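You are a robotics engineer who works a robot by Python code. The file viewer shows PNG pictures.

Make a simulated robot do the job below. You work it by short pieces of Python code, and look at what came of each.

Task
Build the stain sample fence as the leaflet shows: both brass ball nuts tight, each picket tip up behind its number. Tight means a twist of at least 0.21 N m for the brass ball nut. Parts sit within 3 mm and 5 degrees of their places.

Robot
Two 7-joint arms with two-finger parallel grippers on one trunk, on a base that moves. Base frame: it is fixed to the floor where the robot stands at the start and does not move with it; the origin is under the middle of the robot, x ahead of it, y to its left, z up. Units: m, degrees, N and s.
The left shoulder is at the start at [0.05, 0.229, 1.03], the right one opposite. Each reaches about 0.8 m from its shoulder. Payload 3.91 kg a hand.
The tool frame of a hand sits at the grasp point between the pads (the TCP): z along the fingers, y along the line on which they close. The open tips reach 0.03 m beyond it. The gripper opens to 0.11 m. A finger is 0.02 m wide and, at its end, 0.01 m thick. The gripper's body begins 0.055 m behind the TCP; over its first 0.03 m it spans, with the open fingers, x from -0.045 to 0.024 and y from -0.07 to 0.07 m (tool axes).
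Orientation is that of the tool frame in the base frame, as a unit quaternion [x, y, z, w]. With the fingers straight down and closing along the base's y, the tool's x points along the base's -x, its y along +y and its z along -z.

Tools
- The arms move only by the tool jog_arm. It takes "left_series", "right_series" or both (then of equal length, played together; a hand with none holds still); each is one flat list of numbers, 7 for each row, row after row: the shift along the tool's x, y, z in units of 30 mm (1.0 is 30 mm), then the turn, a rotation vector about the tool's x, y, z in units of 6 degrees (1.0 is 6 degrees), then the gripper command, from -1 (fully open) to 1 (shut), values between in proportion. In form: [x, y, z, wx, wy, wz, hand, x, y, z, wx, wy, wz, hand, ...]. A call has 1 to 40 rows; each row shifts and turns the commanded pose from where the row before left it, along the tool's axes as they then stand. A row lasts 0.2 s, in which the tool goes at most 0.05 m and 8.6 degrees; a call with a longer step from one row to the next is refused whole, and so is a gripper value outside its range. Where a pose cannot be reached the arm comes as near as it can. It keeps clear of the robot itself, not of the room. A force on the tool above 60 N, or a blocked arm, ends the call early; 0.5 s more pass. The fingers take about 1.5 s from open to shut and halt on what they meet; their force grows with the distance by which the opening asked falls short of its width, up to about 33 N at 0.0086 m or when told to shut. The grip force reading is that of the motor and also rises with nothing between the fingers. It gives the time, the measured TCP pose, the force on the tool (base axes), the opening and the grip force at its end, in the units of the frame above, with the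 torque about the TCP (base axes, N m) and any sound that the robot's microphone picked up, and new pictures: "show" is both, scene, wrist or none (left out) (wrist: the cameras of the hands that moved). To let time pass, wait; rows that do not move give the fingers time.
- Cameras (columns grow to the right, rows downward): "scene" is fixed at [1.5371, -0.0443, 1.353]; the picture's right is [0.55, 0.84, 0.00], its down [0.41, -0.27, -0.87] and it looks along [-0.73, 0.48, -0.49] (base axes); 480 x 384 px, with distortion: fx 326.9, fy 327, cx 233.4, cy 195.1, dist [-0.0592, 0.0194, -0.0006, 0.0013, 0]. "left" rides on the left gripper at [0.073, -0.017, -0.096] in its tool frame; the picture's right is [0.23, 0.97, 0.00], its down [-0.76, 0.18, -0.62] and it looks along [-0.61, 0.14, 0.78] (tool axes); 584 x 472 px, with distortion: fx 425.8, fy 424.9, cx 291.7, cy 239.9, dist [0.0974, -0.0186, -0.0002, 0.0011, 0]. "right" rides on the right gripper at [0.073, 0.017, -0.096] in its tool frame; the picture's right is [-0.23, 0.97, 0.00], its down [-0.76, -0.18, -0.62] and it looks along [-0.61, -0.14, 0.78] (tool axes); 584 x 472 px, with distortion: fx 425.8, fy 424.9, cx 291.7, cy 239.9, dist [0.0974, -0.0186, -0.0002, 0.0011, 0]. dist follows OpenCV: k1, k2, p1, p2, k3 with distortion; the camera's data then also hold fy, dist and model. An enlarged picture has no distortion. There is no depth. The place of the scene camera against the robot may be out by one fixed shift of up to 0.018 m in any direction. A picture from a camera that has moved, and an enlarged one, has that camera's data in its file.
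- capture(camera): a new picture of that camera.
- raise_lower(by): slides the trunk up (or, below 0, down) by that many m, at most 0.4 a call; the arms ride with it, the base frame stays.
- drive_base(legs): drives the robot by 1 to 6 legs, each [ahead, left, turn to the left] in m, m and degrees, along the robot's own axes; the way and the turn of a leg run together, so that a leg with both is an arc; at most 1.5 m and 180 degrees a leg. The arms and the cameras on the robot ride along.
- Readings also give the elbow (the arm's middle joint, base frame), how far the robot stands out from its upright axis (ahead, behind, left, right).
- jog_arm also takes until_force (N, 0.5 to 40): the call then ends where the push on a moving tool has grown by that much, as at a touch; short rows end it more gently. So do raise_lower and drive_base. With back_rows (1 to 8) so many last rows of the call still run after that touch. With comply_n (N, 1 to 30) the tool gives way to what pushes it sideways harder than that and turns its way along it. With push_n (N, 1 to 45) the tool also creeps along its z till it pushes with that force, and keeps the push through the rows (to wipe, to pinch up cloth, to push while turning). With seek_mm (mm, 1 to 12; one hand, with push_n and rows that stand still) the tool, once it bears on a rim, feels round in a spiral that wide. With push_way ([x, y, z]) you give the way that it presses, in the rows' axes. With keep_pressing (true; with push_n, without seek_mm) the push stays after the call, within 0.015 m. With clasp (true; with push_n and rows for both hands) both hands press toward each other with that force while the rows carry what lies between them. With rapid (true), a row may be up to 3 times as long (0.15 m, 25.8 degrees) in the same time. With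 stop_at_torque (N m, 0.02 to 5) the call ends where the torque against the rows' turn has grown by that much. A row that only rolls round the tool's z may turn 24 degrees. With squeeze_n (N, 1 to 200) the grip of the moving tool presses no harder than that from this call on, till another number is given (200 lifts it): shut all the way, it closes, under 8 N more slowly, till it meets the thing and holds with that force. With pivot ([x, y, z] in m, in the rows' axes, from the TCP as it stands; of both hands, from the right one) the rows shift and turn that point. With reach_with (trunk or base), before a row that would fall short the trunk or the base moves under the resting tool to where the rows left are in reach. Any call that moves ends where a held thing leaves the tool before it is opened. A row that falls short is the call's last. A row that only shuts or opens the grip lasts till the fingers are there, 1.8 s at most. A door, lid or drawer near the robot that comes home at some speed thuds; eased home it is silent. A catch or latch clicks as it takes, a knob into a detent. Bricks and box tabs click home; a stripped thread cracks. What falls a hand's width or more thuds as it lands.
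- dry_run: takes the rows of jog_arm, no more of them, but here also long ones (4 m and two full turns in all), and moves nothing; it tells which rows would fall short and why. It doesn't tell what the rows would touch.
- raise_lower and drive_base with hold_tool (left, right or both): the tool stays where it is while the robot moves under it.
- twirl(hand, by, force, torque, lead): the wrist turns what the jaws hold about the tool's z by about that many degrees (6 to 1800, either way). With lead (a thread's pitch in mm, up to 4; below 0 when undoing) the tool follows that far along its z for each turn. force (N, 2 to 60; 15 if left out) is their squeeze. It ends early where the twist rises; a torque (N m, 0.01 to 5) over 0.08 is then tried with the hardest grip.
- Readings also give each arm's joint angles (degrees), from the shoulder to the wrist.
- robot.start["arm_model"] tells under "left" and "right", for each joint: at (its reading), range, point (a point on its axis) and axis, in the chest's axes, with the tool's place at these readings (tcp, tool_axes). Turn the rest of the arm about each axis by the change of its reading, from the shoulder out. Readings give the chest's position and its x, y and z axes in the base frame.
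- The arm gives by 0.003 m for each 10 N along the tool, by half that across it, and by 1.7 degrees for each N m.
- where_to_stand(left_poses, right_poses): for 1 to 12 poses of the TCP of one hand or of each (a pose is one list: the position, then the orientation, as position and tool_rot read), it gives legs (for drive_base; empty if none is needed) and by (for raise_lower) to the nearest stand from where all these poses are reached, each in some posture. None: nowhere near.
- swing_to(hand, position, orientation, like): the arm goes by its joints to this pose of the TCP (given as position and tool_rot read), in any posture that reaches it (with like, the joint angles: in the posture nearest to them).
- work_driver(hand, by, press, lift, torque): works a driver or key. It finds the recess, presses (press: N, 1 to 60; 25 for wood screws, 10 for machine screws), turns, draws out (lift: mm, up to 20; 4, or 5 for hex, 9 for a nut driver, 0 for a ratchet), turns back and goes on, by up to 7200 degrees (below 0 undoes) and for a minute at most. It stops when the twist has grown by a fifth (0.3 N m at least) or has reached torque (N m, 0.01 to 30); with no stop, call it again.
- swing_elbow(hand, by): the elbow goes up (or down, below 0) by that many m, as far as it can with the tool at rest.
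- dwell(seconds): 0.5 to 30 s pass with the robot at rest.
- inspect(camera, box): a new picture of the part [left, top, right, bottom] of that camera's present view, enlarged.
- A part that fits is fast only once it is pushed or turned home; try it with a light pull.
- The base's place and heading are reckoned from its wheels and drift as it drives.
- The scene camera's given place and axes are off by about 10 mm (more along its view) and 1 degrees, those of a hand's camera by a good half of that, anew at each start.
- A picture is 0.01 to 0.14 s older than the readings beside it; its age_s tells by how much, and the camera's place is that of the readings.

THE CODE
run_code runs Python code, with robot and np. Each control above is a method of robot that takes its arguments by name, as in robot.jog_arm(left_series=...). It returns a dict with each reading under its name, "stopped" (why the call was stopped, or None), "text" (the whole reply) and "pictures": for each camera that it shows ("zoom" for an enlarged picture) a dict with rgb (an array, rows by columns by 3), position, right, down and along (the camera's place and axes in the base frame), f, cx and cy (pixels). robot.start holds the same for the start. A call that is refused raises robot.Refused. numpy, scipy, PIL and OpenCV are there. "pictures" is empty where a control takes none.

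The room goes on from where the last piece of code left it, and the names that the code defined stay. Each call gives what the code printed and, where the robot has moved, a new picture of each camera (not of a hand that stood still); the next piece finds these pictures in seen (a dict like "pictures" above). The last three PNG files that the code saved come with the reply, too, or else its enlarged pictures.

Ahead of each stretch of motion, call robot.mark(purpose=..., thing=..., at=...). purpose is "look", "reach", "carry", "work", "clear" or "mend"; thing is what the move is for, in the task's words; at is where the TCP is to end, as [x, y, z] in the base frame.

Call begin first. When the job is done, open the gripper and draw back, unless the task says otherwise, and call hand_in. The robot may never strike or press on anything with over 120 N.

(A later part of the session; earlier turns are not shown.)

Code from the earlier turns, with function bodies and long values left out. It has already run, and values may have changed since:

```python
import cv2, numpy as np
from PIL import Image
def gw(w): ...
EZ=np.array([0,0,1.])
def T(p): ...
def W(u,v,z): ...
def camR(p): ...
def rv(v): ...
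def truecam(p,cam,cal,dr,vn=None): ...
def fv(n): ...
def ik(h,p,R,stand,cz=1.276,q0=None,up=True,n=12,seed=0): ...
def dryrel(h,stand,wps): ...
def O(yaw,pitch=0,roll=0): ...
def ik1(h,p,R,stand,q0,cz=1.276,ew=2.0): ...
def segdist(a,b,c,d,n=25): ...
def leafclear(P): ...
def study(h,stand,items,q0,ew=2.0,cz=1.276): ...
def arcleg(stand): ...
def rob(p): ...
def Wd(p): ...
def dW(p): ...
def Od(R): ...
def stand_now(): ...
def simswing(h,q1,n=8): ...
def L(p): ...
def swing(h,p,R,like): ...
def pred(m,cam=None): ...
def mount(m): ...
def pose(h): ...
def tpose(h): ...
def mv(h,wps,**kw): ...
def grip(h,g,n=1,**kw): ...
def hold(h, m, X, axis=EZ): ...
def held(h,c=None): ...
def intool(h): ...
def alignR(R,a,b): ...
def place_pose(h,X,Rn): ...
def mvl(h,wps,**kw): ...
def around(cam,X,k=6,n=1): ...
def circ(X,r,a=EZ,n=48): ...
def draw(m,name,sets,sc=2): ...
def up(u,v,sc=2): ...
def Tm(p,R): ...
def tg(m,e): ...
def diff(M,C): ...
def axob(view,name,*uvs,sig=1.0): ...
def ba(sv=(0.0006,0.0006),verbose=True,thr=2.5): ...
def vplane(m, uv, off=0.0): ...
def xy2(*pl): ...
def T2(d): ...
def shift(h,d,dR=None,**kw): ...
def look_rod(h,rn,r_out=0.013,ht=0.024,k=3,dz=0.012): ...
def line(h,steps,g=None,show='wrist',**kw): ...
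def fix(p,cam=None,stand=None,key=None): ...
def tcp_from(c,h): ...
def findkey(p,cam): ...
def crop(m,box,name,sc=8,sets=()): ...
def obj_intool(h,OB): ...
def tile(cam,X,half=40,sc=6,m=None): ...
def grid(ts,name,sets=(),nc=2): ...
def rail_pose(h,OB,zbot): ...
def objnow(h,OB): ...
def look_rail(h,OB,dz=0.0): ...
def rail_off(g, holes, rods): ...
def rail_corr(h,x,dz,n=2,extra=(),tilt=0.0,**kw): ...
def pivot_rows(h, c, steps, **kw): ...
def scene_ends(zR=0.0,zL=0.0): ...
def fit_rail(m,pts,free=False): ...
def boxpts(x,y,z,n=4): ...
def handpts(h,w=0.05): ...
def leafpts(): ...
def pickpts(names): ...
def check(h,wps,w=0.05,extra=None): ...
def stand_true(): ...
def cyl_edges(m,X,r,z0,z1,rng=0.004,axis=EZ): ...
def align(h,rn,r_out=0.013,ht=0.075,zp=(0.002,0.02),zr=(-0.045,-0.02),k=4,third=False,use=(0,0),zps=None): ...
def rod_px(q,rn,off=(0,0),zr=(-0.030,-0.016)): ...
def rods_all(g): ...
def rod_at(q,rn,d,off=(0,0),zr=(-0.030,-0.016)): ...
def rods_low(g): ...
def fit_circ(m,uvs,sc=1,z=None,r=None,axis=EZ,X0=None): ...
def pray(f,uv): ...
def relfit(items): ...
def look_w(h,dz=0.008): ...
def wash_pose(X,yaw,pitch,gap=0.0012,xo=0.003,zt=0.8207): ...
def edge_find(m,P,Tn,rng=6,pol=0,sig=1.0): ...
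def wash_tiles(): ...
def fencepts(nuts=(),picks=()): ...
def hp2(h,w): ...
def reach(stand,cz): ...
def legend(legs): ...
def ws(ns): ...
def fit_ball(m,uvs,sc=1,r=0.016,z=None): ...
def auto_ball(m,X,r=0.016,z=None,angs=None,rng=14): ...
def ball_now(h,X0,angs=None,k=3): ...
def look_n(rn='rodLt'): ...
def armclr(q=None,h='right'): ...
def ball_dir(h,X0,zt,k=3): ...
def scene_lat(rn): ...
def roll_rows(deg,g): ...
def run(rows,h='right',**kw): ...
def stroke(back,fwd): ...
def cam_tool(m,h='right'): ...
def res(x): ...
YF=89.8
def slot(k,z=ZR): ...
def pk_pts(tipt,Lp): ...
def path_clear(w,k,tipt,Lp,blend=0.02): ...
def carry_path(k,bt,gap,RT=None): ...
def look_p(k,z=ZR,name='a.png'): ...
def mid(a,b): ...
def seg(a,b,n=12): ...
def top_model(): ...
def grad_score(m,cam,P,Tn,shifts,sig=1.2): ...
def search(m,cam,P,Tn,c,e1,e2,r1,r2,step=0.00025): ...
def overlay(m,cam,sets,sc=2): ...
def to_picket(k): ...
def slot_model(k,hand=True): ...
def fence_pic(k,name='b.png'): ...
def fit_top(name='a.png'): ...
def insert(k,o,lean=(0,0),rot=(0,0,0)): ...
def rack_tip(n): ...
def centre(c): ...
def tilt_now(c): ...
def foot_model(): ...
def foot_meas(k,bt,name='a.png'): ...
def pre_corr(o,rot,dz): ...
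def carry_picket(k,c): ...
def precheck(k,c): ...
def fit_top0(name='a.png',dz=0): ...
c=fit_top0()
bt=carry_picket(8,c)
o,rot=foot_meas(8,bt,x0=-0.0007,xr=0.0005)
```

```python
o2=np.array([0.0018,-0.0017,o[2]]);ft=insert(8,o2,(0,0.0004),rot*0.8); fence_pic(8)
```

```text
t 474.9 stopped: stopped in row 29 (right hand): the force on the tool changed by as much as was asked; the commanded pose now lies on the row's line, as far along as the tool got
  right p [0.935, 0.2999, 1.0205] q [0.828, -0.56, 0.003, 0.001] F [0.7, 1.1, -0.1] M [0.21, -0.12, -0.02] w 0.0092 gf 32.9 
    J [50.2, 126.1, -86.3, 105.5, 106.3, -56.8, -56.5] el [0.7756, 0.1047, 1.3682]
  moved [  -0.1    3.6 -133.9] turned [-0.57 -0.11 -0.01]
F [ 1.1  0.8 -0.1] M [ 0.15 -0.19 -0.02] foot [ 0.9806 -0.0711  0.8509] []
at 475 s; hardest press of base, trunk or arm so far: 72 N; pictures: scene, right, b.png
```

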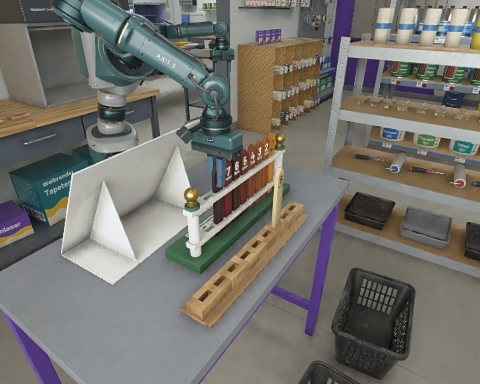

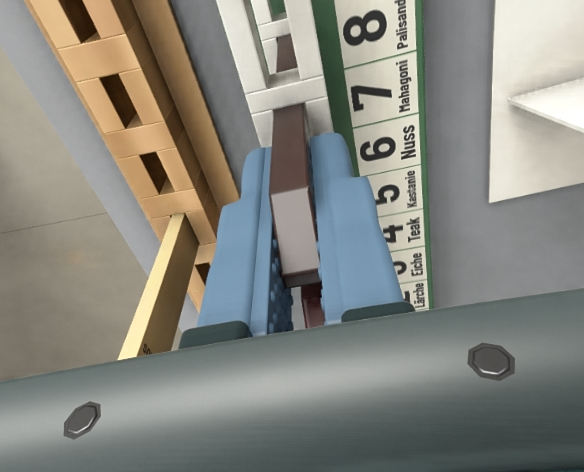

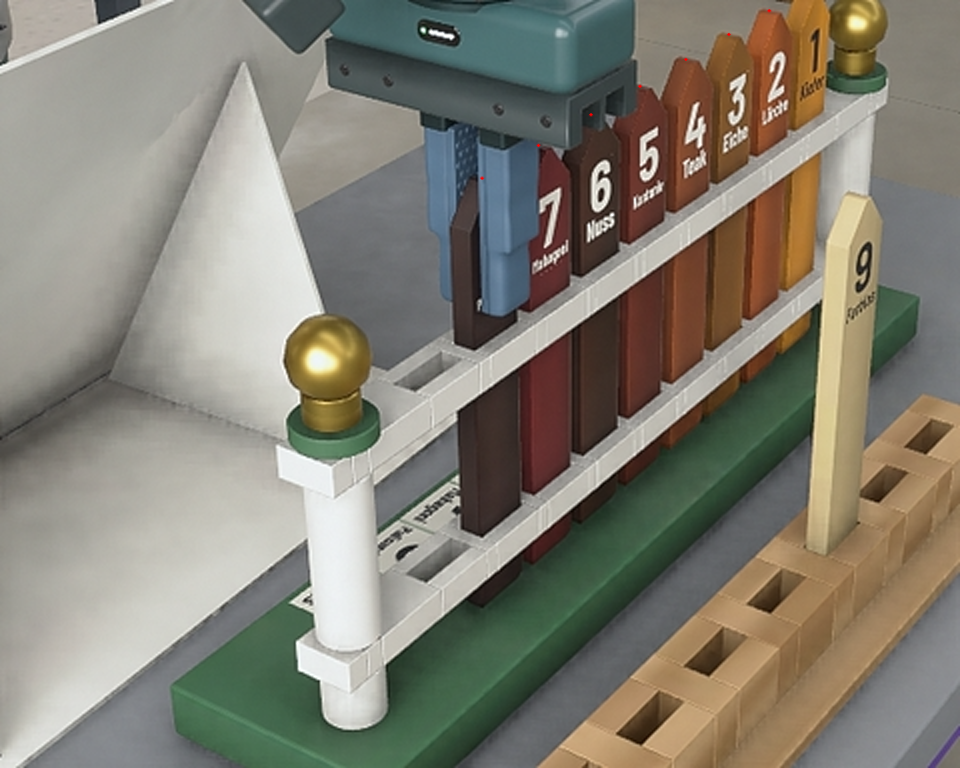

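```python
r=to_picket(9); c=fit_top0(); fence_pic(8); r=precheck(9,c)
```

```text
t 475.4 stopped: None
  right p [0.9345, 0.3, 1.0192] q [0.829, -0.56, 0.002, 0.005] F [0.1, -0.2, 0.2] M [0.02, -0.01, 0.02] w 0.0224 gf 0.1 
    J [50.1, 126.0, -86.2, 105.4, 106.3, -57.1, -56.5] el [0.7742, 0.1016, 1.3719]
clear: fence 0.0100 rack 0.0121
t 478.0 stopped: None
  right p [0.9967, 0.4384, 0.9992] q [0.825, -0.565, -0.001, -0.002] F [-0.5, 0.0, -0.5] M [0.01, -0.03, -0.02] w 0.0283 gf 0.0 
    J [37.0, 100.0, -61.7, 79.9, 103.0, -67.7, -51.6] el [0.8396, 0.2085, 1.2969]
  err [-0.0625  0.5414 -0.1885] [ 0.2557 -0.0993 -0.0262]
axis to leaflet: upper 0.204 fore 0.206 | fore to rack 0.163 fence 0.233 el [ 0.855 -0.124  1.297] chest z 1.262
tip in tool [  0.22  -0.18 -24.49] quality 3.85 world [1.0891 0.0334 1.0243]
picket to fence 0.0127 to rack pickets 0.1524, sideways while in rack 0.0000
11 rows; every row is in reach
at 478 s; hardest press of base, trunk or arm so far: 72 N; pictures: scene, right, a.png, b.png
```

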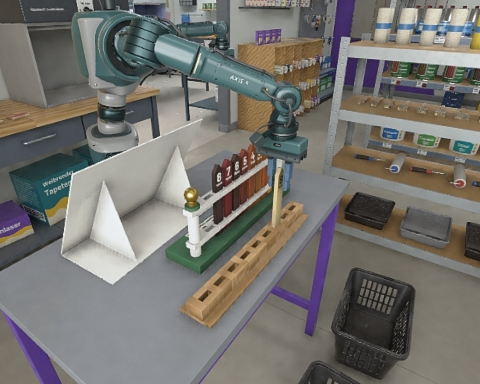

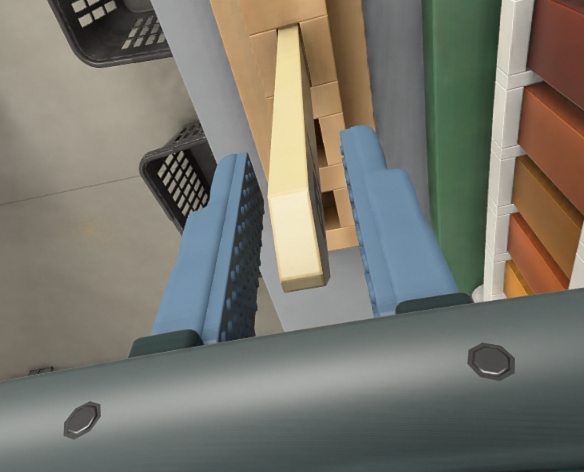

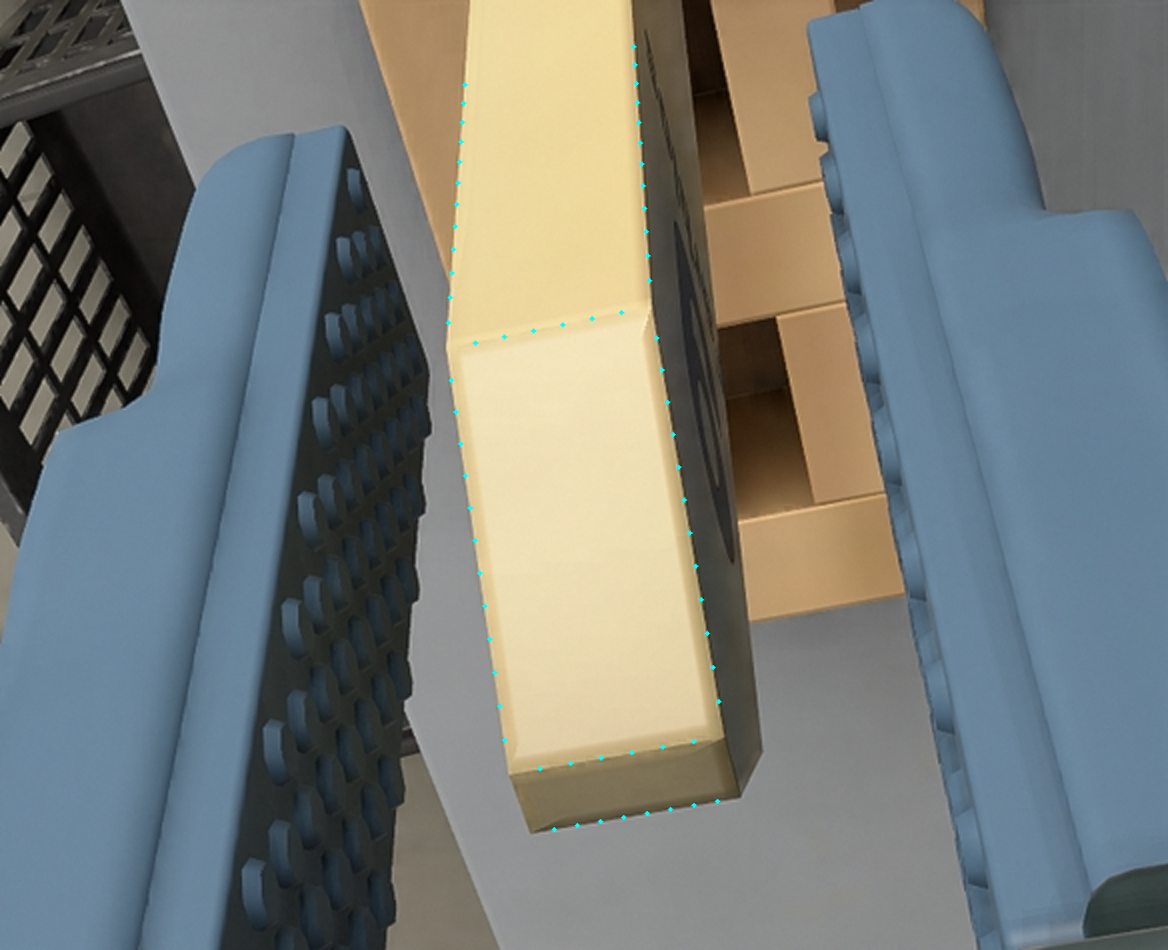

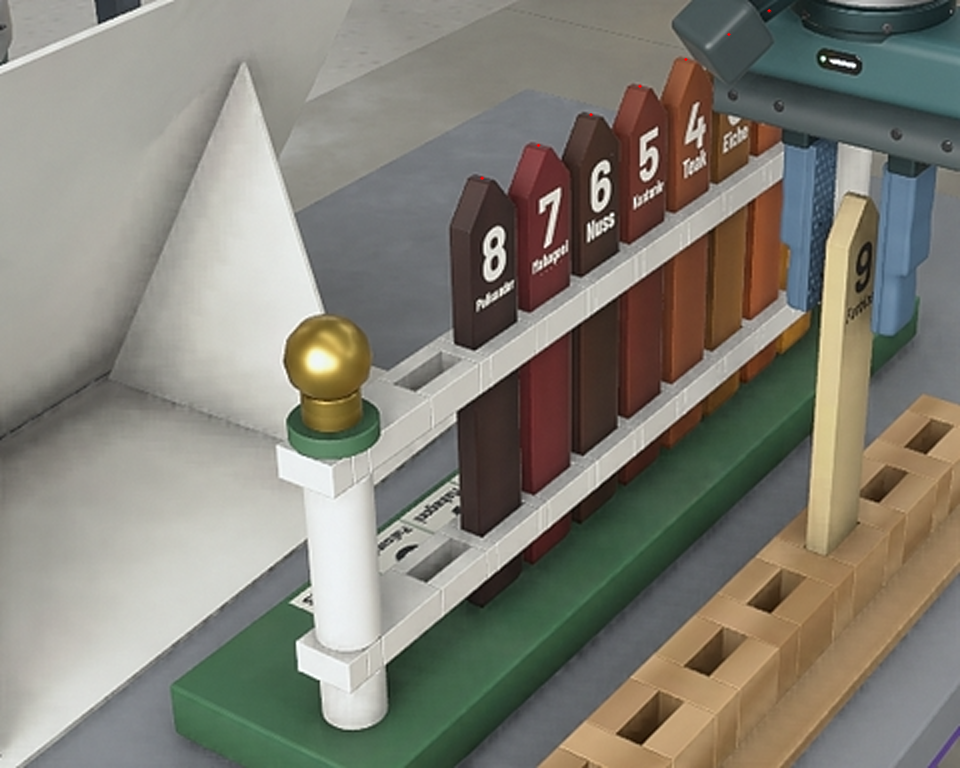

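```python
centre(c); bt=carry_picket(9,c); o,rot=foot_meas(9,bt,xr=0.003)
```

```text
y 0.08
t 478.8 stopped: None
  right p [0.9967, 0.4381, 0.9993] q [0.825, -0.565, -0.001, -0.002] F [0.1, 0.3, -0.9] M [0.05, 0.03, -0.03] w 0.0092 gf 32.9 
    J [37.0, 100.0, -61.7, 79.9, 103.0, -67.7, -51.6] el [0.8396, 0.2085, 1.2969]
picket to fence 0.0127 to rack pickets 0.1524, sideways while in rack 0.0000
t 481.5 stopped: None
  right p [0.951, 0.2658, 1.1547] q [0.828, -0.561, 0.0, 0.002] F [-0.4, 0.7, -0.3] M [-0.02, -0.01, 0.01] w 0.0092 gf 32.6 
    J [53.6, 137.3, -71.2, 100.5, 114.5, -78.7, -66.6] el [0.73, 0.0677, 1.3948]
  err [0.5424 1.4998 0.6477] [-0.0439  0.0792 -0.2362]
axis to leaflet: upper 0.278 fore 0.282 | fore to rack 0.282 fence 0.322 el [ 0.702 -0.21   1.395] chest z 1.262
slot shift hand [-0.2 -1.2  0. ] scene [-0.9  1.5  0. ] foot in tool [  0.5  -0.1 167.5] q [5.7 1.3 2. ] ray step -0.1
OFFSET u,v,gap [ 0.91 -1.03  7.75] | hand tilt [-0.01  0.09 -0.24]
tip [  0.2   0.1 -24.5] rot to upright [ 0.11 -0.04  0.24]
at 481 s; hardest press of base, trunk or arm so far: 72 N; pictures: scene, right, a.png
```

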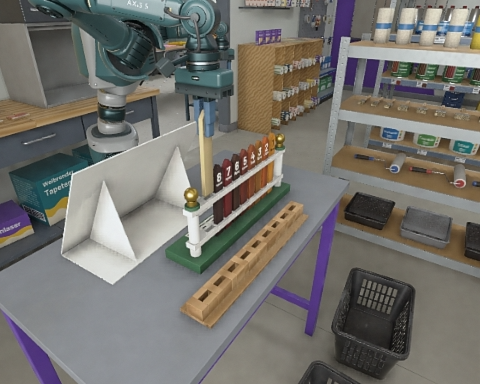

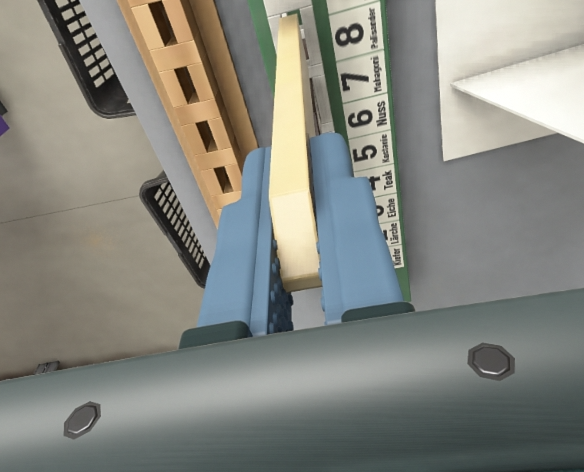

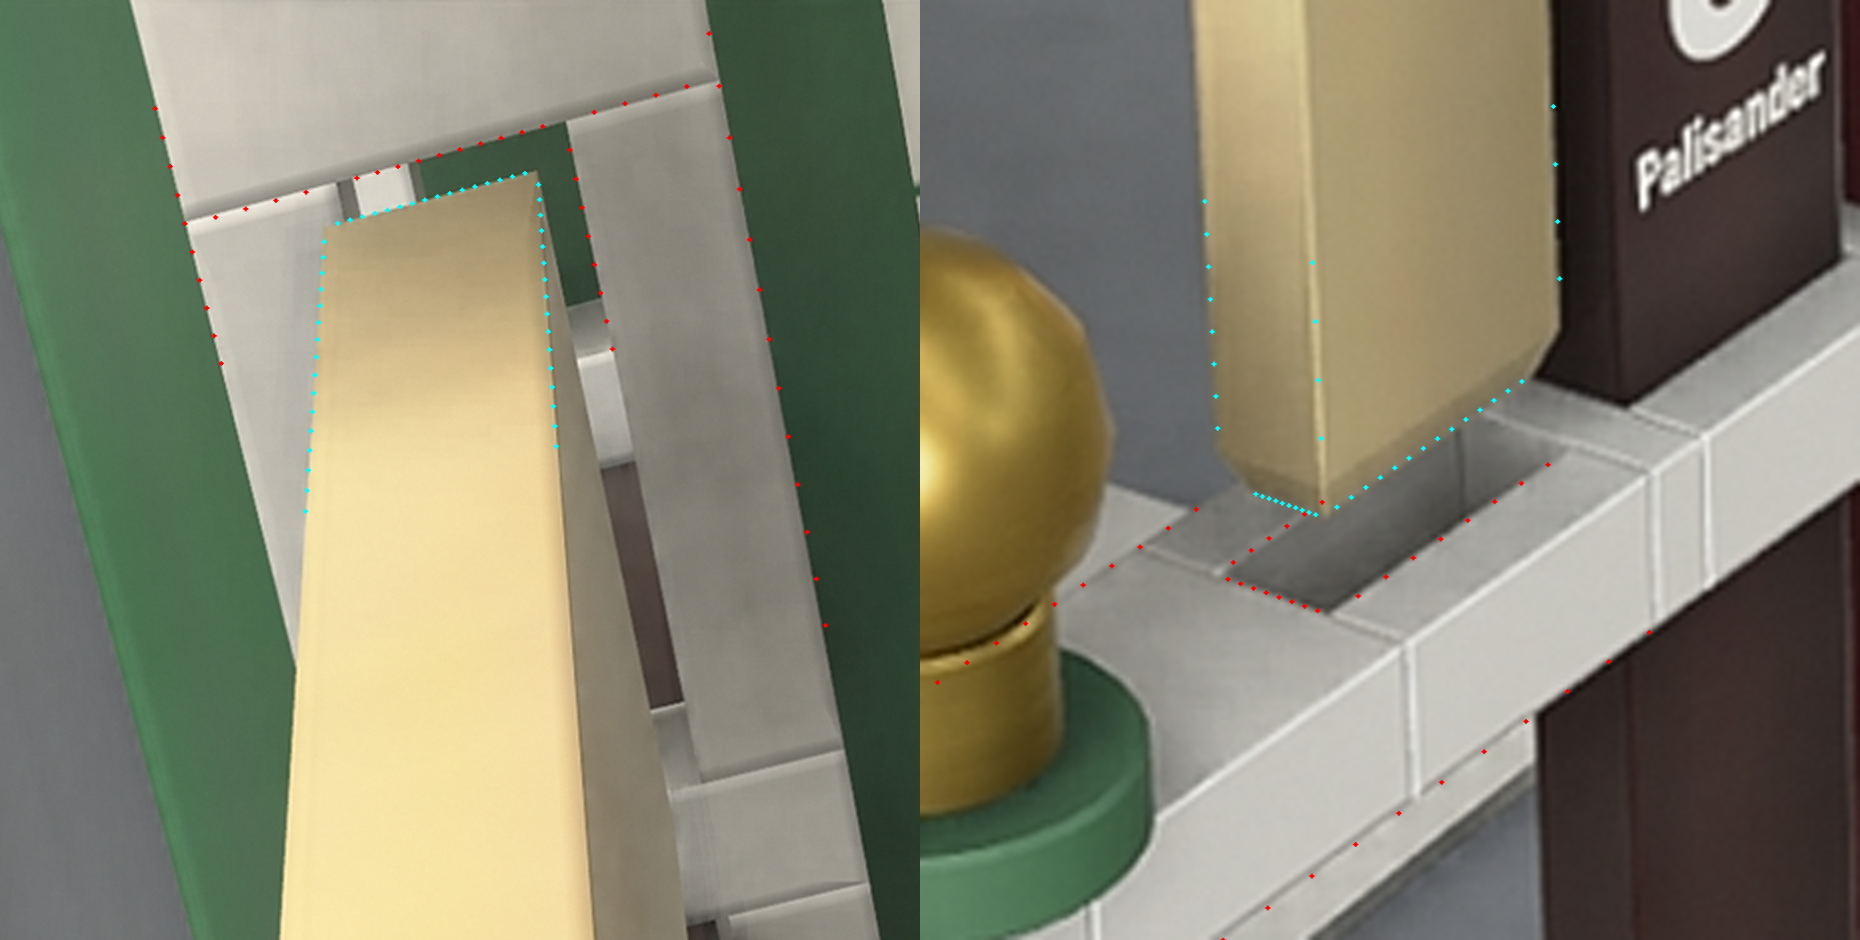

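```python
ft=insert(9,o,(0,0.0004),rot*0.8); fence_pic(9)
```

```text
t 488.1 stopped: stopped in row 29 (right hand): the force on the tool changed by as much as was asked; the commanded pose now lies on the row's line, as far along as the tool got
  right p [0.9485, 0.2665, 1.0201] q [0.831, -0.557, 0.0, 0.0] F [0.4, -0.2, -0.1] M [0.03, -0.06, 0.01] w 0.0092 gf 33.1 
    J [57.0, 128.4, -91.9, 102.0, 106.0, -59.1, -63.5] el [0.7645, 0.0838, 1.3586]
  moved [  -1.7    1.  -134.5] turned [ 0.01 -0.11  0.54]
F [ 0.3 -0.3 -0.1] M [ 0.   -0.07  0.01] foot [ 0.9796 -0.1085  0.8493] []
at 488 s; hardest press of base, trunk or arm so far: 72 N; pictures: scene, right, b.png
```

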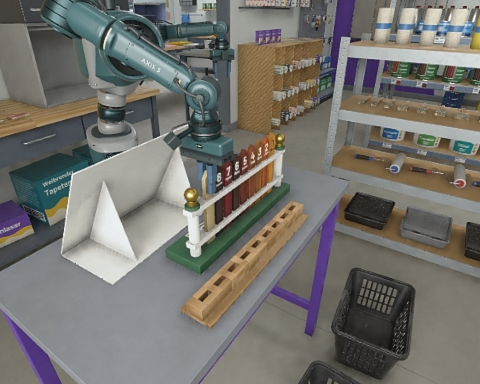

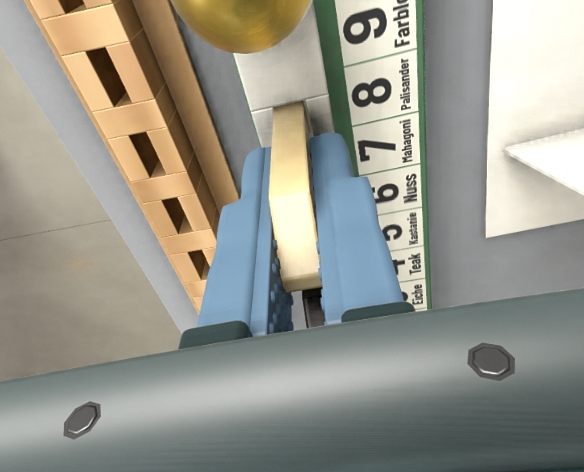

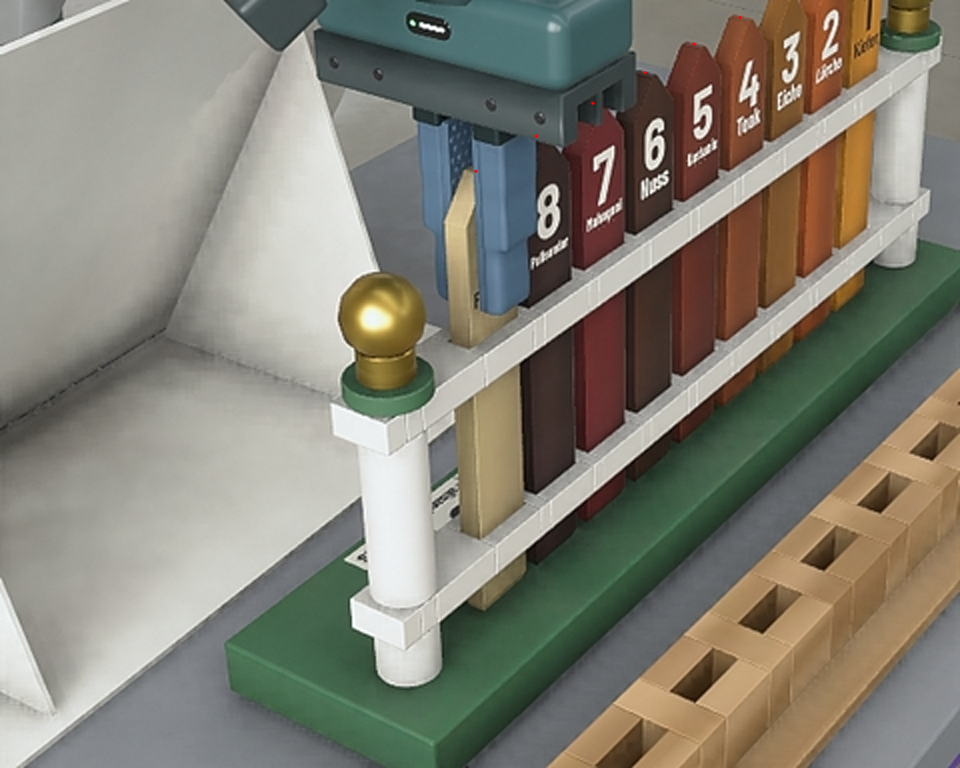

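```python
p,R=tpose('right');print(T(p))
print(robot.start['arm_model']['right'])
u0,v0,z0=T(p)
for end,pit in[((0.93,v0-0.03,1.20),0),((0.90,v0-0.04,1.20),15),((0.90,v0-0.04,1.20),-15)]:
    w=[(p+EZ*0.085,R,gw(0.04)),(W(*end),O(YF,pit),-1)]
    mv('right',w,vmax=0.036,blend=0.02,dry=True)
```

```text
[ 0.9793 -0.1085  1.0198]
{'at': [111.49, 3.63, -61.27, 96.18, -62.8, 115.16, -75.67], 'range': [[-66.0, 170.0], [-23.0, 147.0], [-147.0, 147.0], [2.0, 144.0], [-164.0, 164.0], [-115.0, 115.0], [-172.0, 172.0]], 'point': [[0.05, -0.1646, 0.0], [0.05, -0.229, 0.0], [0.1364, -0.2349, 0.034], [0.3354, -0.2311, 0.1227], [0.3321, -0.1463, 0.1718], [0.2865, 0.0326, 0.2586], [0.2865, 0.0326, 0.2036]], 'axis': [[0.0, -1.0, 0.0], [0.3663, 0.0, -0.9305], [0.9286, -0.0632, 0.3656], [-0.3495, -0.4797, 0.8048], [-0.2237, 0.8769, 0.4255], [-0.969, -0.2471, -0.0002], [0.0001, 0.0004, -1.0]], 'slides': [False, False, False, False, False, False, False], 'tcp': [0.2865, 0.0327, 0.0686], 'tool_axes': [[-1.0, 0.0005, -0.0001], [0.0005, 1.0, 0.0004], [0.0001, 0.0004, -1.0]]}
7 rows; every row is in reach
8 rows; every row is in reach
8 rows; every row is in reach
at 488 s; hardest press of base, trunk or arm so far: 72 N; pictures: scene
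```

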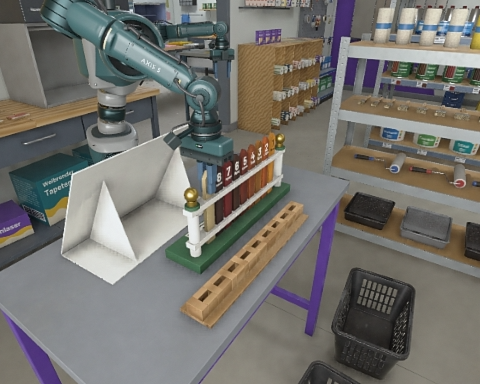

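```python
E=W(0.92,v0-0.02,1.205)
w=[(p+EZ*0.085,R,gw(0.04)),(E,O(YF),-1)]
q=check('right',w,0.11)
d=mv('right',w,vmax=0.036,blend=0.02,dry=True)
if 'every row' in d['text']:
    robot.mark(purpose='clear',thing='picket 9',at=L(Wd(E)))
    grip('right',gw(0.022),show='none')
    r=mvl('right',w,vmax=0.036,blend=0.02,show='none');armclr()
    print(r['text'])
    m=around('scene',slot(5,0.93),2.6);draw(m,'b.png',[(np.array([slot(j,1.0445) for j in range(1,10)]),(255,0,0))],2)
```

```text
{'hand_leaf': 0.068, 'arm_leaf': 0.148, 'hand_rack': 9.0, 'table': 0.179, 'err': 0.005, 'reach': 0.413} q [ 70. 145. -65. 108. 109. -97. -64.] el [ 0.645 -0.242  1.352]
8 rows; every row is in reach
t 488.7 stopped: None
  right p [0.9493, 0.2651, 1.0177] q [0.831, -0.557, 0.0, 0.0] F [-0.4, 0.0, -0.4] M [0.0, -0.02, 0.02] w 0.0226 gf 0.1 
    J [57.1, 128.6, -92.1, 102.2, 106.0, -58.9, -63.5] el [0.767, 0.0858, 1.3579]
t 491.0 stopped: None
  right p [0.9036, 0.2278, 1.2067] q [0.829, -0.56, 0.001, 0.0] F [0.4, 0.2, -0.2] M [0.0, 0.01, 0.03] w 0.1101 gf 0.0 
    J [64.5, 146.9, -65.8, 108.0, 112.8, -92.0, -65.8] el [0.6831, 0.0221, 1.381]
  err [1.6744 1.4476 1.9514] [-0.162  -0.2107 -0.1179]
axis to leaflet: upper 0.278 fore 0.302 | fore to rack 0.302 fence 0.376 el [ 0.641 -0.234  1.377] chest z 1.262
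time: 491.0
left_position: [0.124, 0.8414, 1.096]
left_tool_rot: [0.087, 0.996, 0.001, 0.001]
left_wrist_force: [0.1, 0.3, -0.8]
left_moment: [-0.01, 0.04, 0.0]
left_width: 0.0549
left_finger_force: 0.0
left_joint angles: [91.1, 45.4, -87.5, 80.8, 90.2, -93.2, -54.7]
left_elbow: [-0.0789, 0.6185, 1.2681]
right_position: [0.9036, 0.2278, 1.2067]
right_tool_rot: [0.829, -0.56, 0.001, 0.0]
right_wrist_force: [0.4, 0.2, -0.2]
right_moment: [0.0, 0.01, 0.03]
right_width: 0.1101
right_finger_force: 0.0
right_joint angles: [64.5, 146.9, -65.8, 108.0, 112.8, -92.0, -65.8]
right_elbow: [0.6831, 0.0221, 1.381]
right joints allow a turn about the tool's z of: [230.0, -110.0]
trunk travel left (down, up): [-0.483, 0.02]
robot x, y, heading: [0.301, 0.26, 80.3]
stands out: [0.594, 0.295, 0.499, 0.662]
chest position: [0.3038, 0.2638, 1.2621]
chest axes: [[0.1721, 0.9851, -0.0001], [-0.9851, 0.1721, 0.0], [0.0, 0.0001, 1.0]]
hardest press of base, trunk or arm so far: 72 N
stops so far: 2
at 491 s; hardest press of base, trunk or arm so far: 72 N; pictures: scene, right, b.png
```

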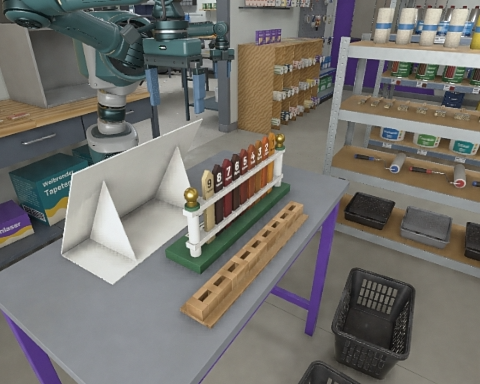

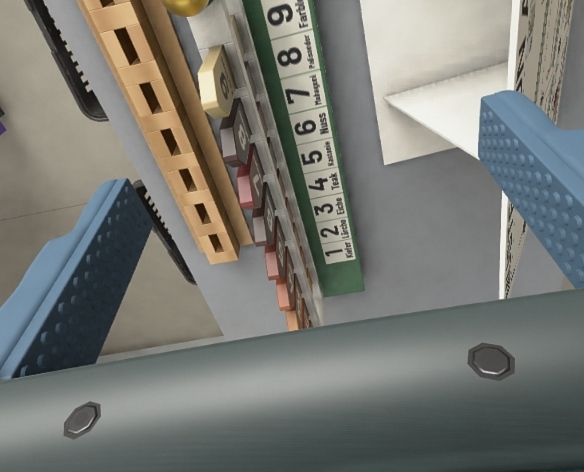

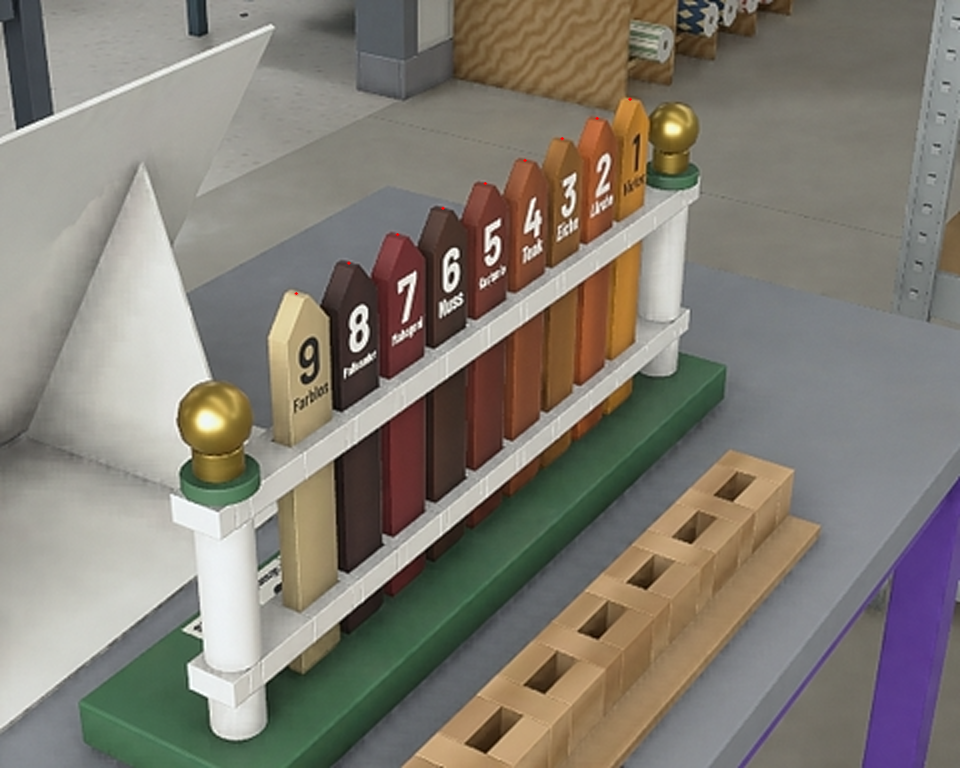

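```python
import os,glob
print(sorted(glob.glob('*.png')+glob.glob('*.jpg')),os.getcwd())
a=robot.start['pictures']['scene']['rgb'];b=robot.capture(camera='scene')['pictures']['scene']['rgb']
Image.fromarray(np.hstack([a,b])).resize((1920,768),Image.LANCZOS).save('a.png')
ims=[]
for box in([168,180,232,268],[248,126,312,214]):
    z=robot.inspect(camera='scene',box=box)['pictures']['zoom']['rgb'];ims.append(np.array(Image.fromarray(z).resize((int(z.shape[1]*900/z.shape[0]),900),Image.LANCZOS)))
Image.fromarray(np.hstack(ims)).save('b.png')
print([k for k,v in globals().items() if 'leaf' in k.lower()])
```

```text
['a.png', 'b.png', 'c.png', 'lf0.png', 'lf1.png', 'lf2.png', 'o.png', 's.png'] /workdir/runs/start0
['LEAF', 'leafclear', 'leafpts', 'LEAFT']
at 491 s; hardest press of base, trunk or arm so far: 72 N; pictures: a.png
```

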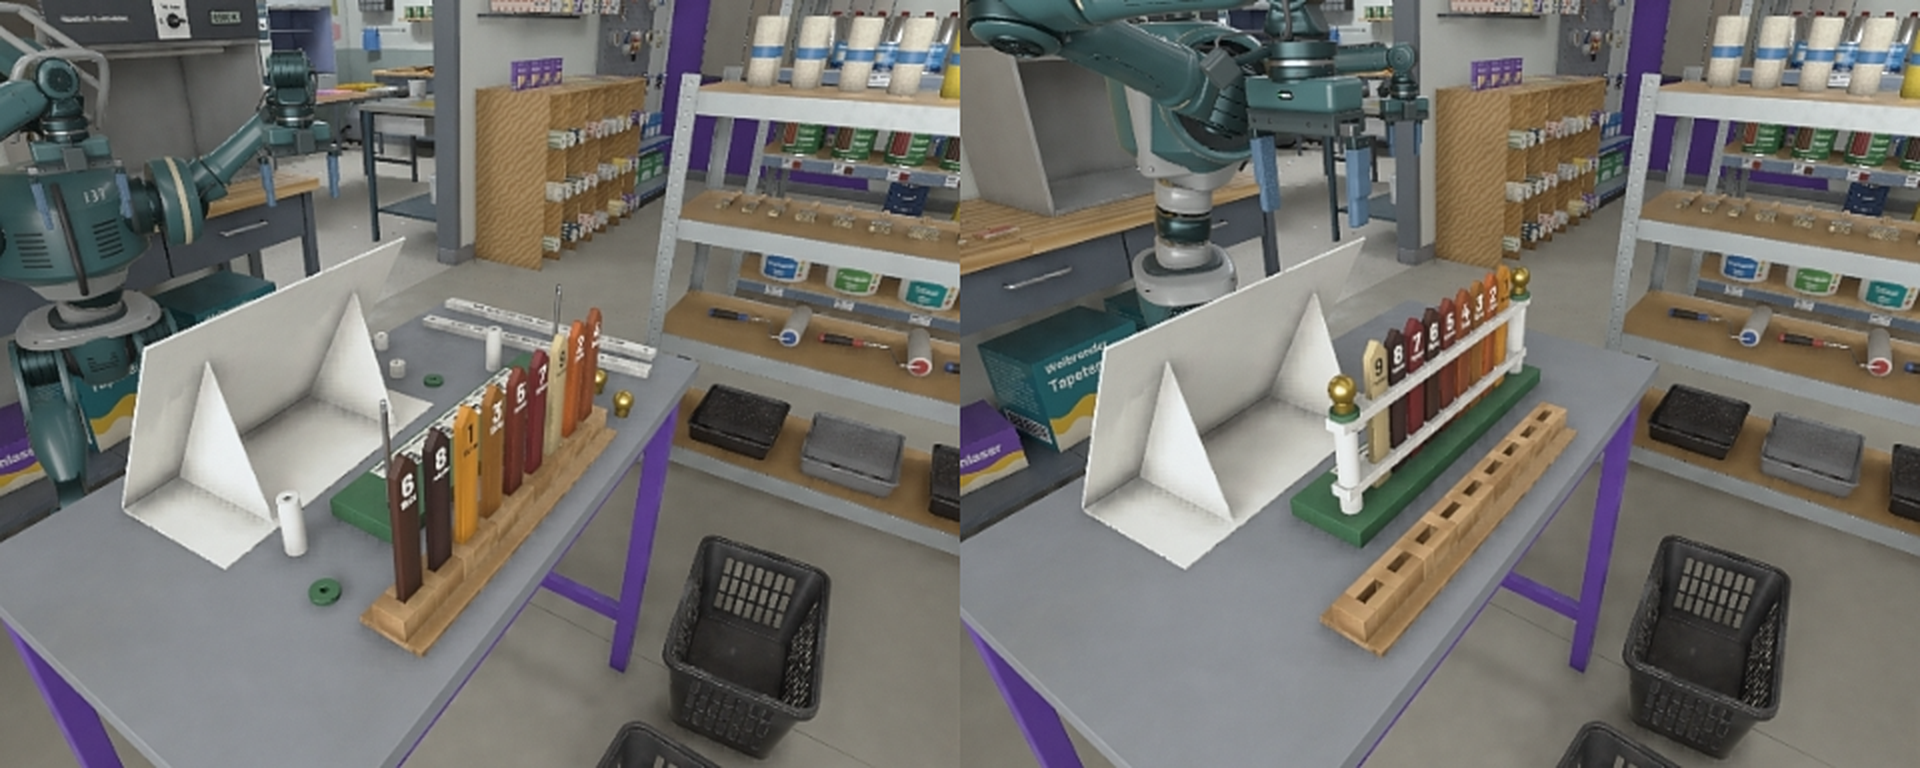

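View /workdir/runs/start0/b.png

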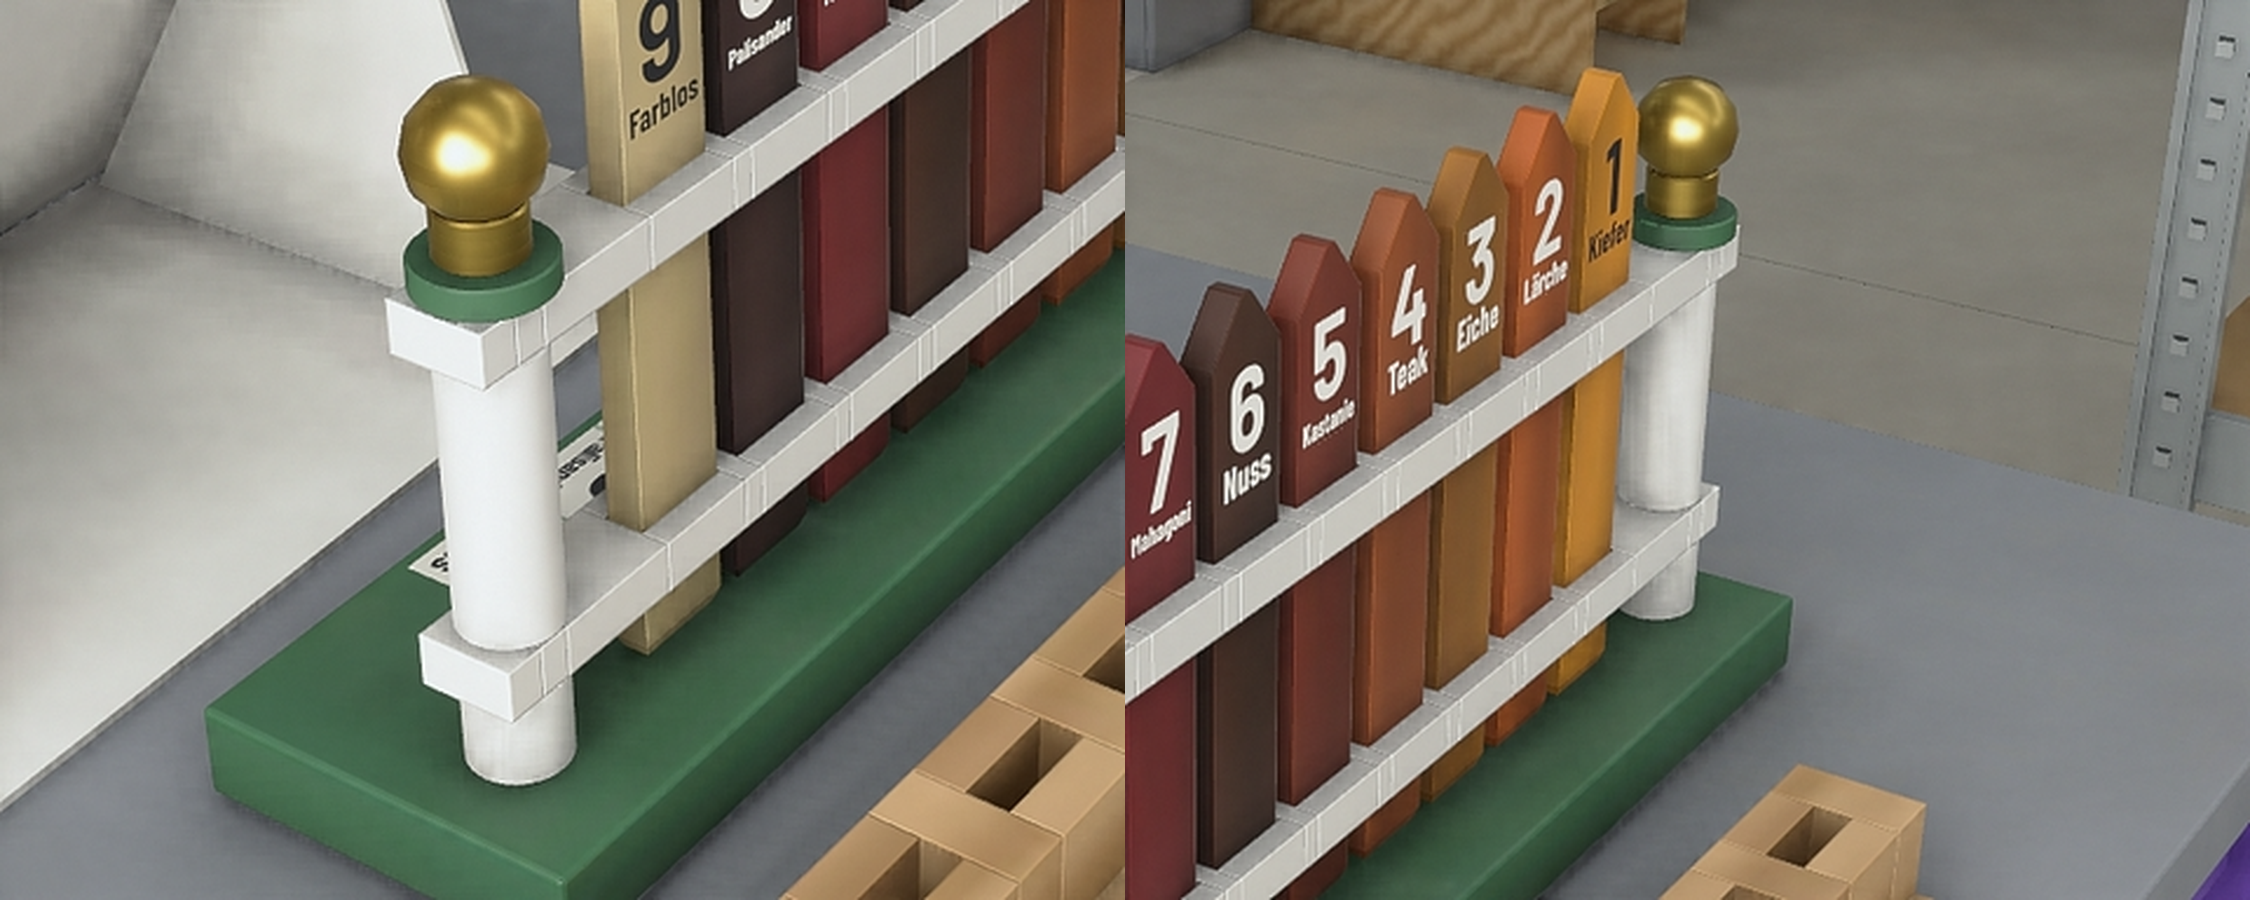

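View /workdir/runs/start0/lf0.png

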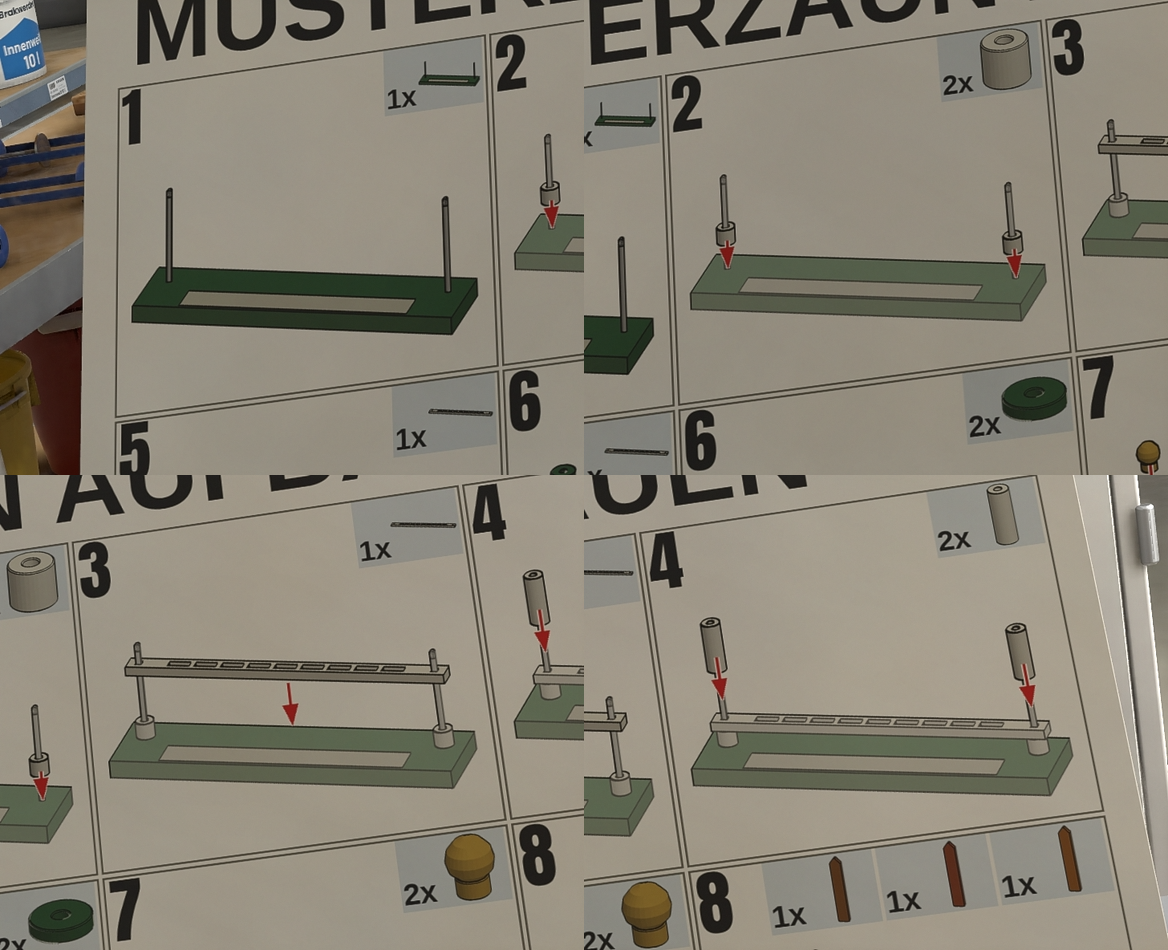

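View /workdir/runs/start0/lf1.png

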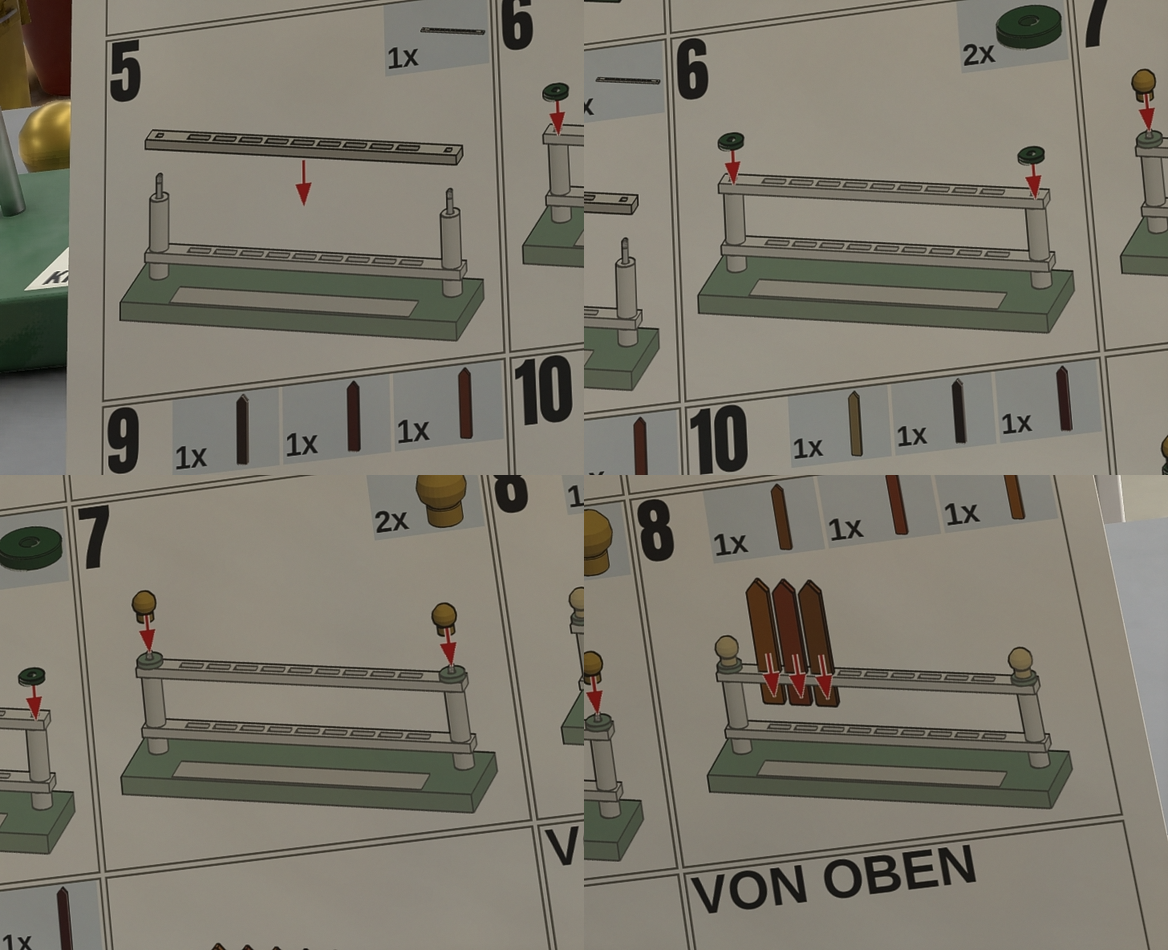

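View /workdir/runs/start0/lf2.png

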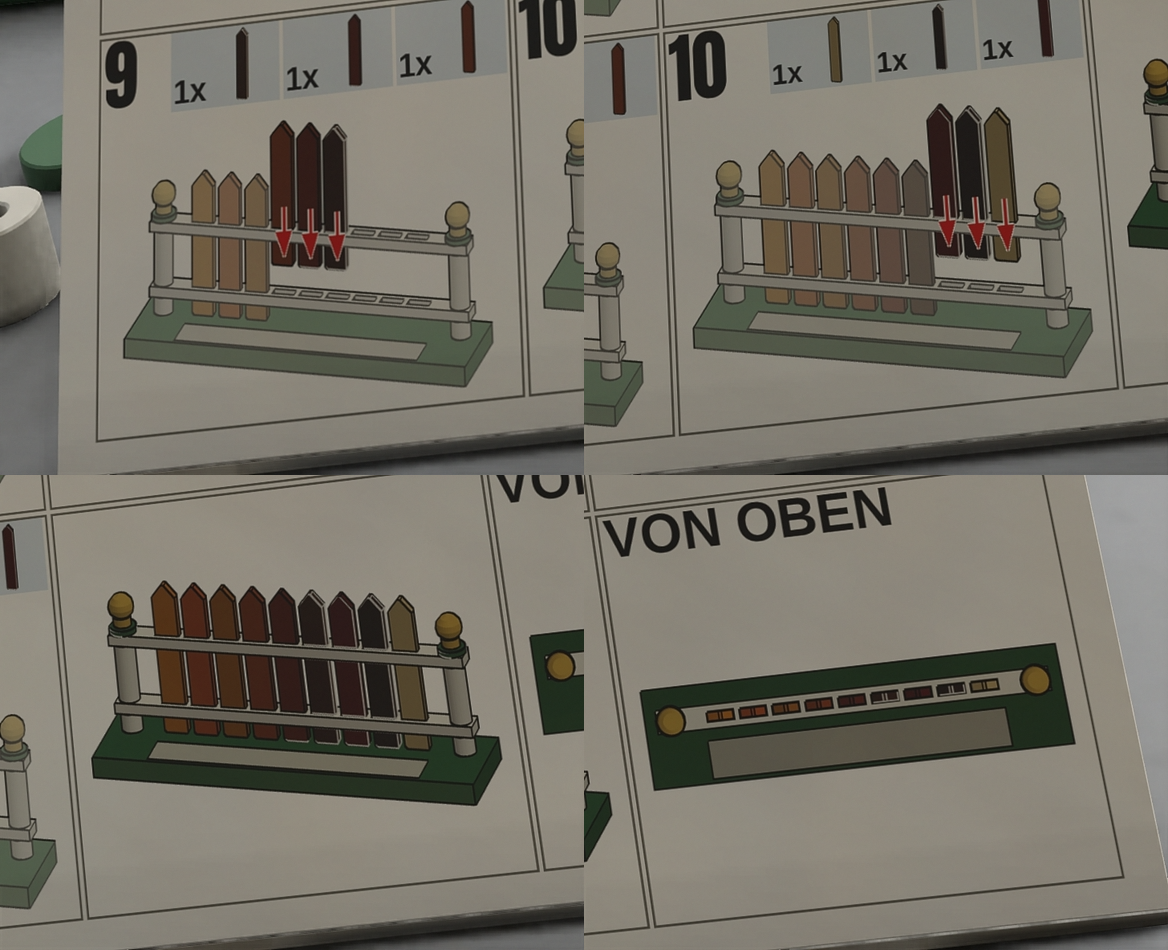

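Request:
hand_in()

```text
Handed in.
```

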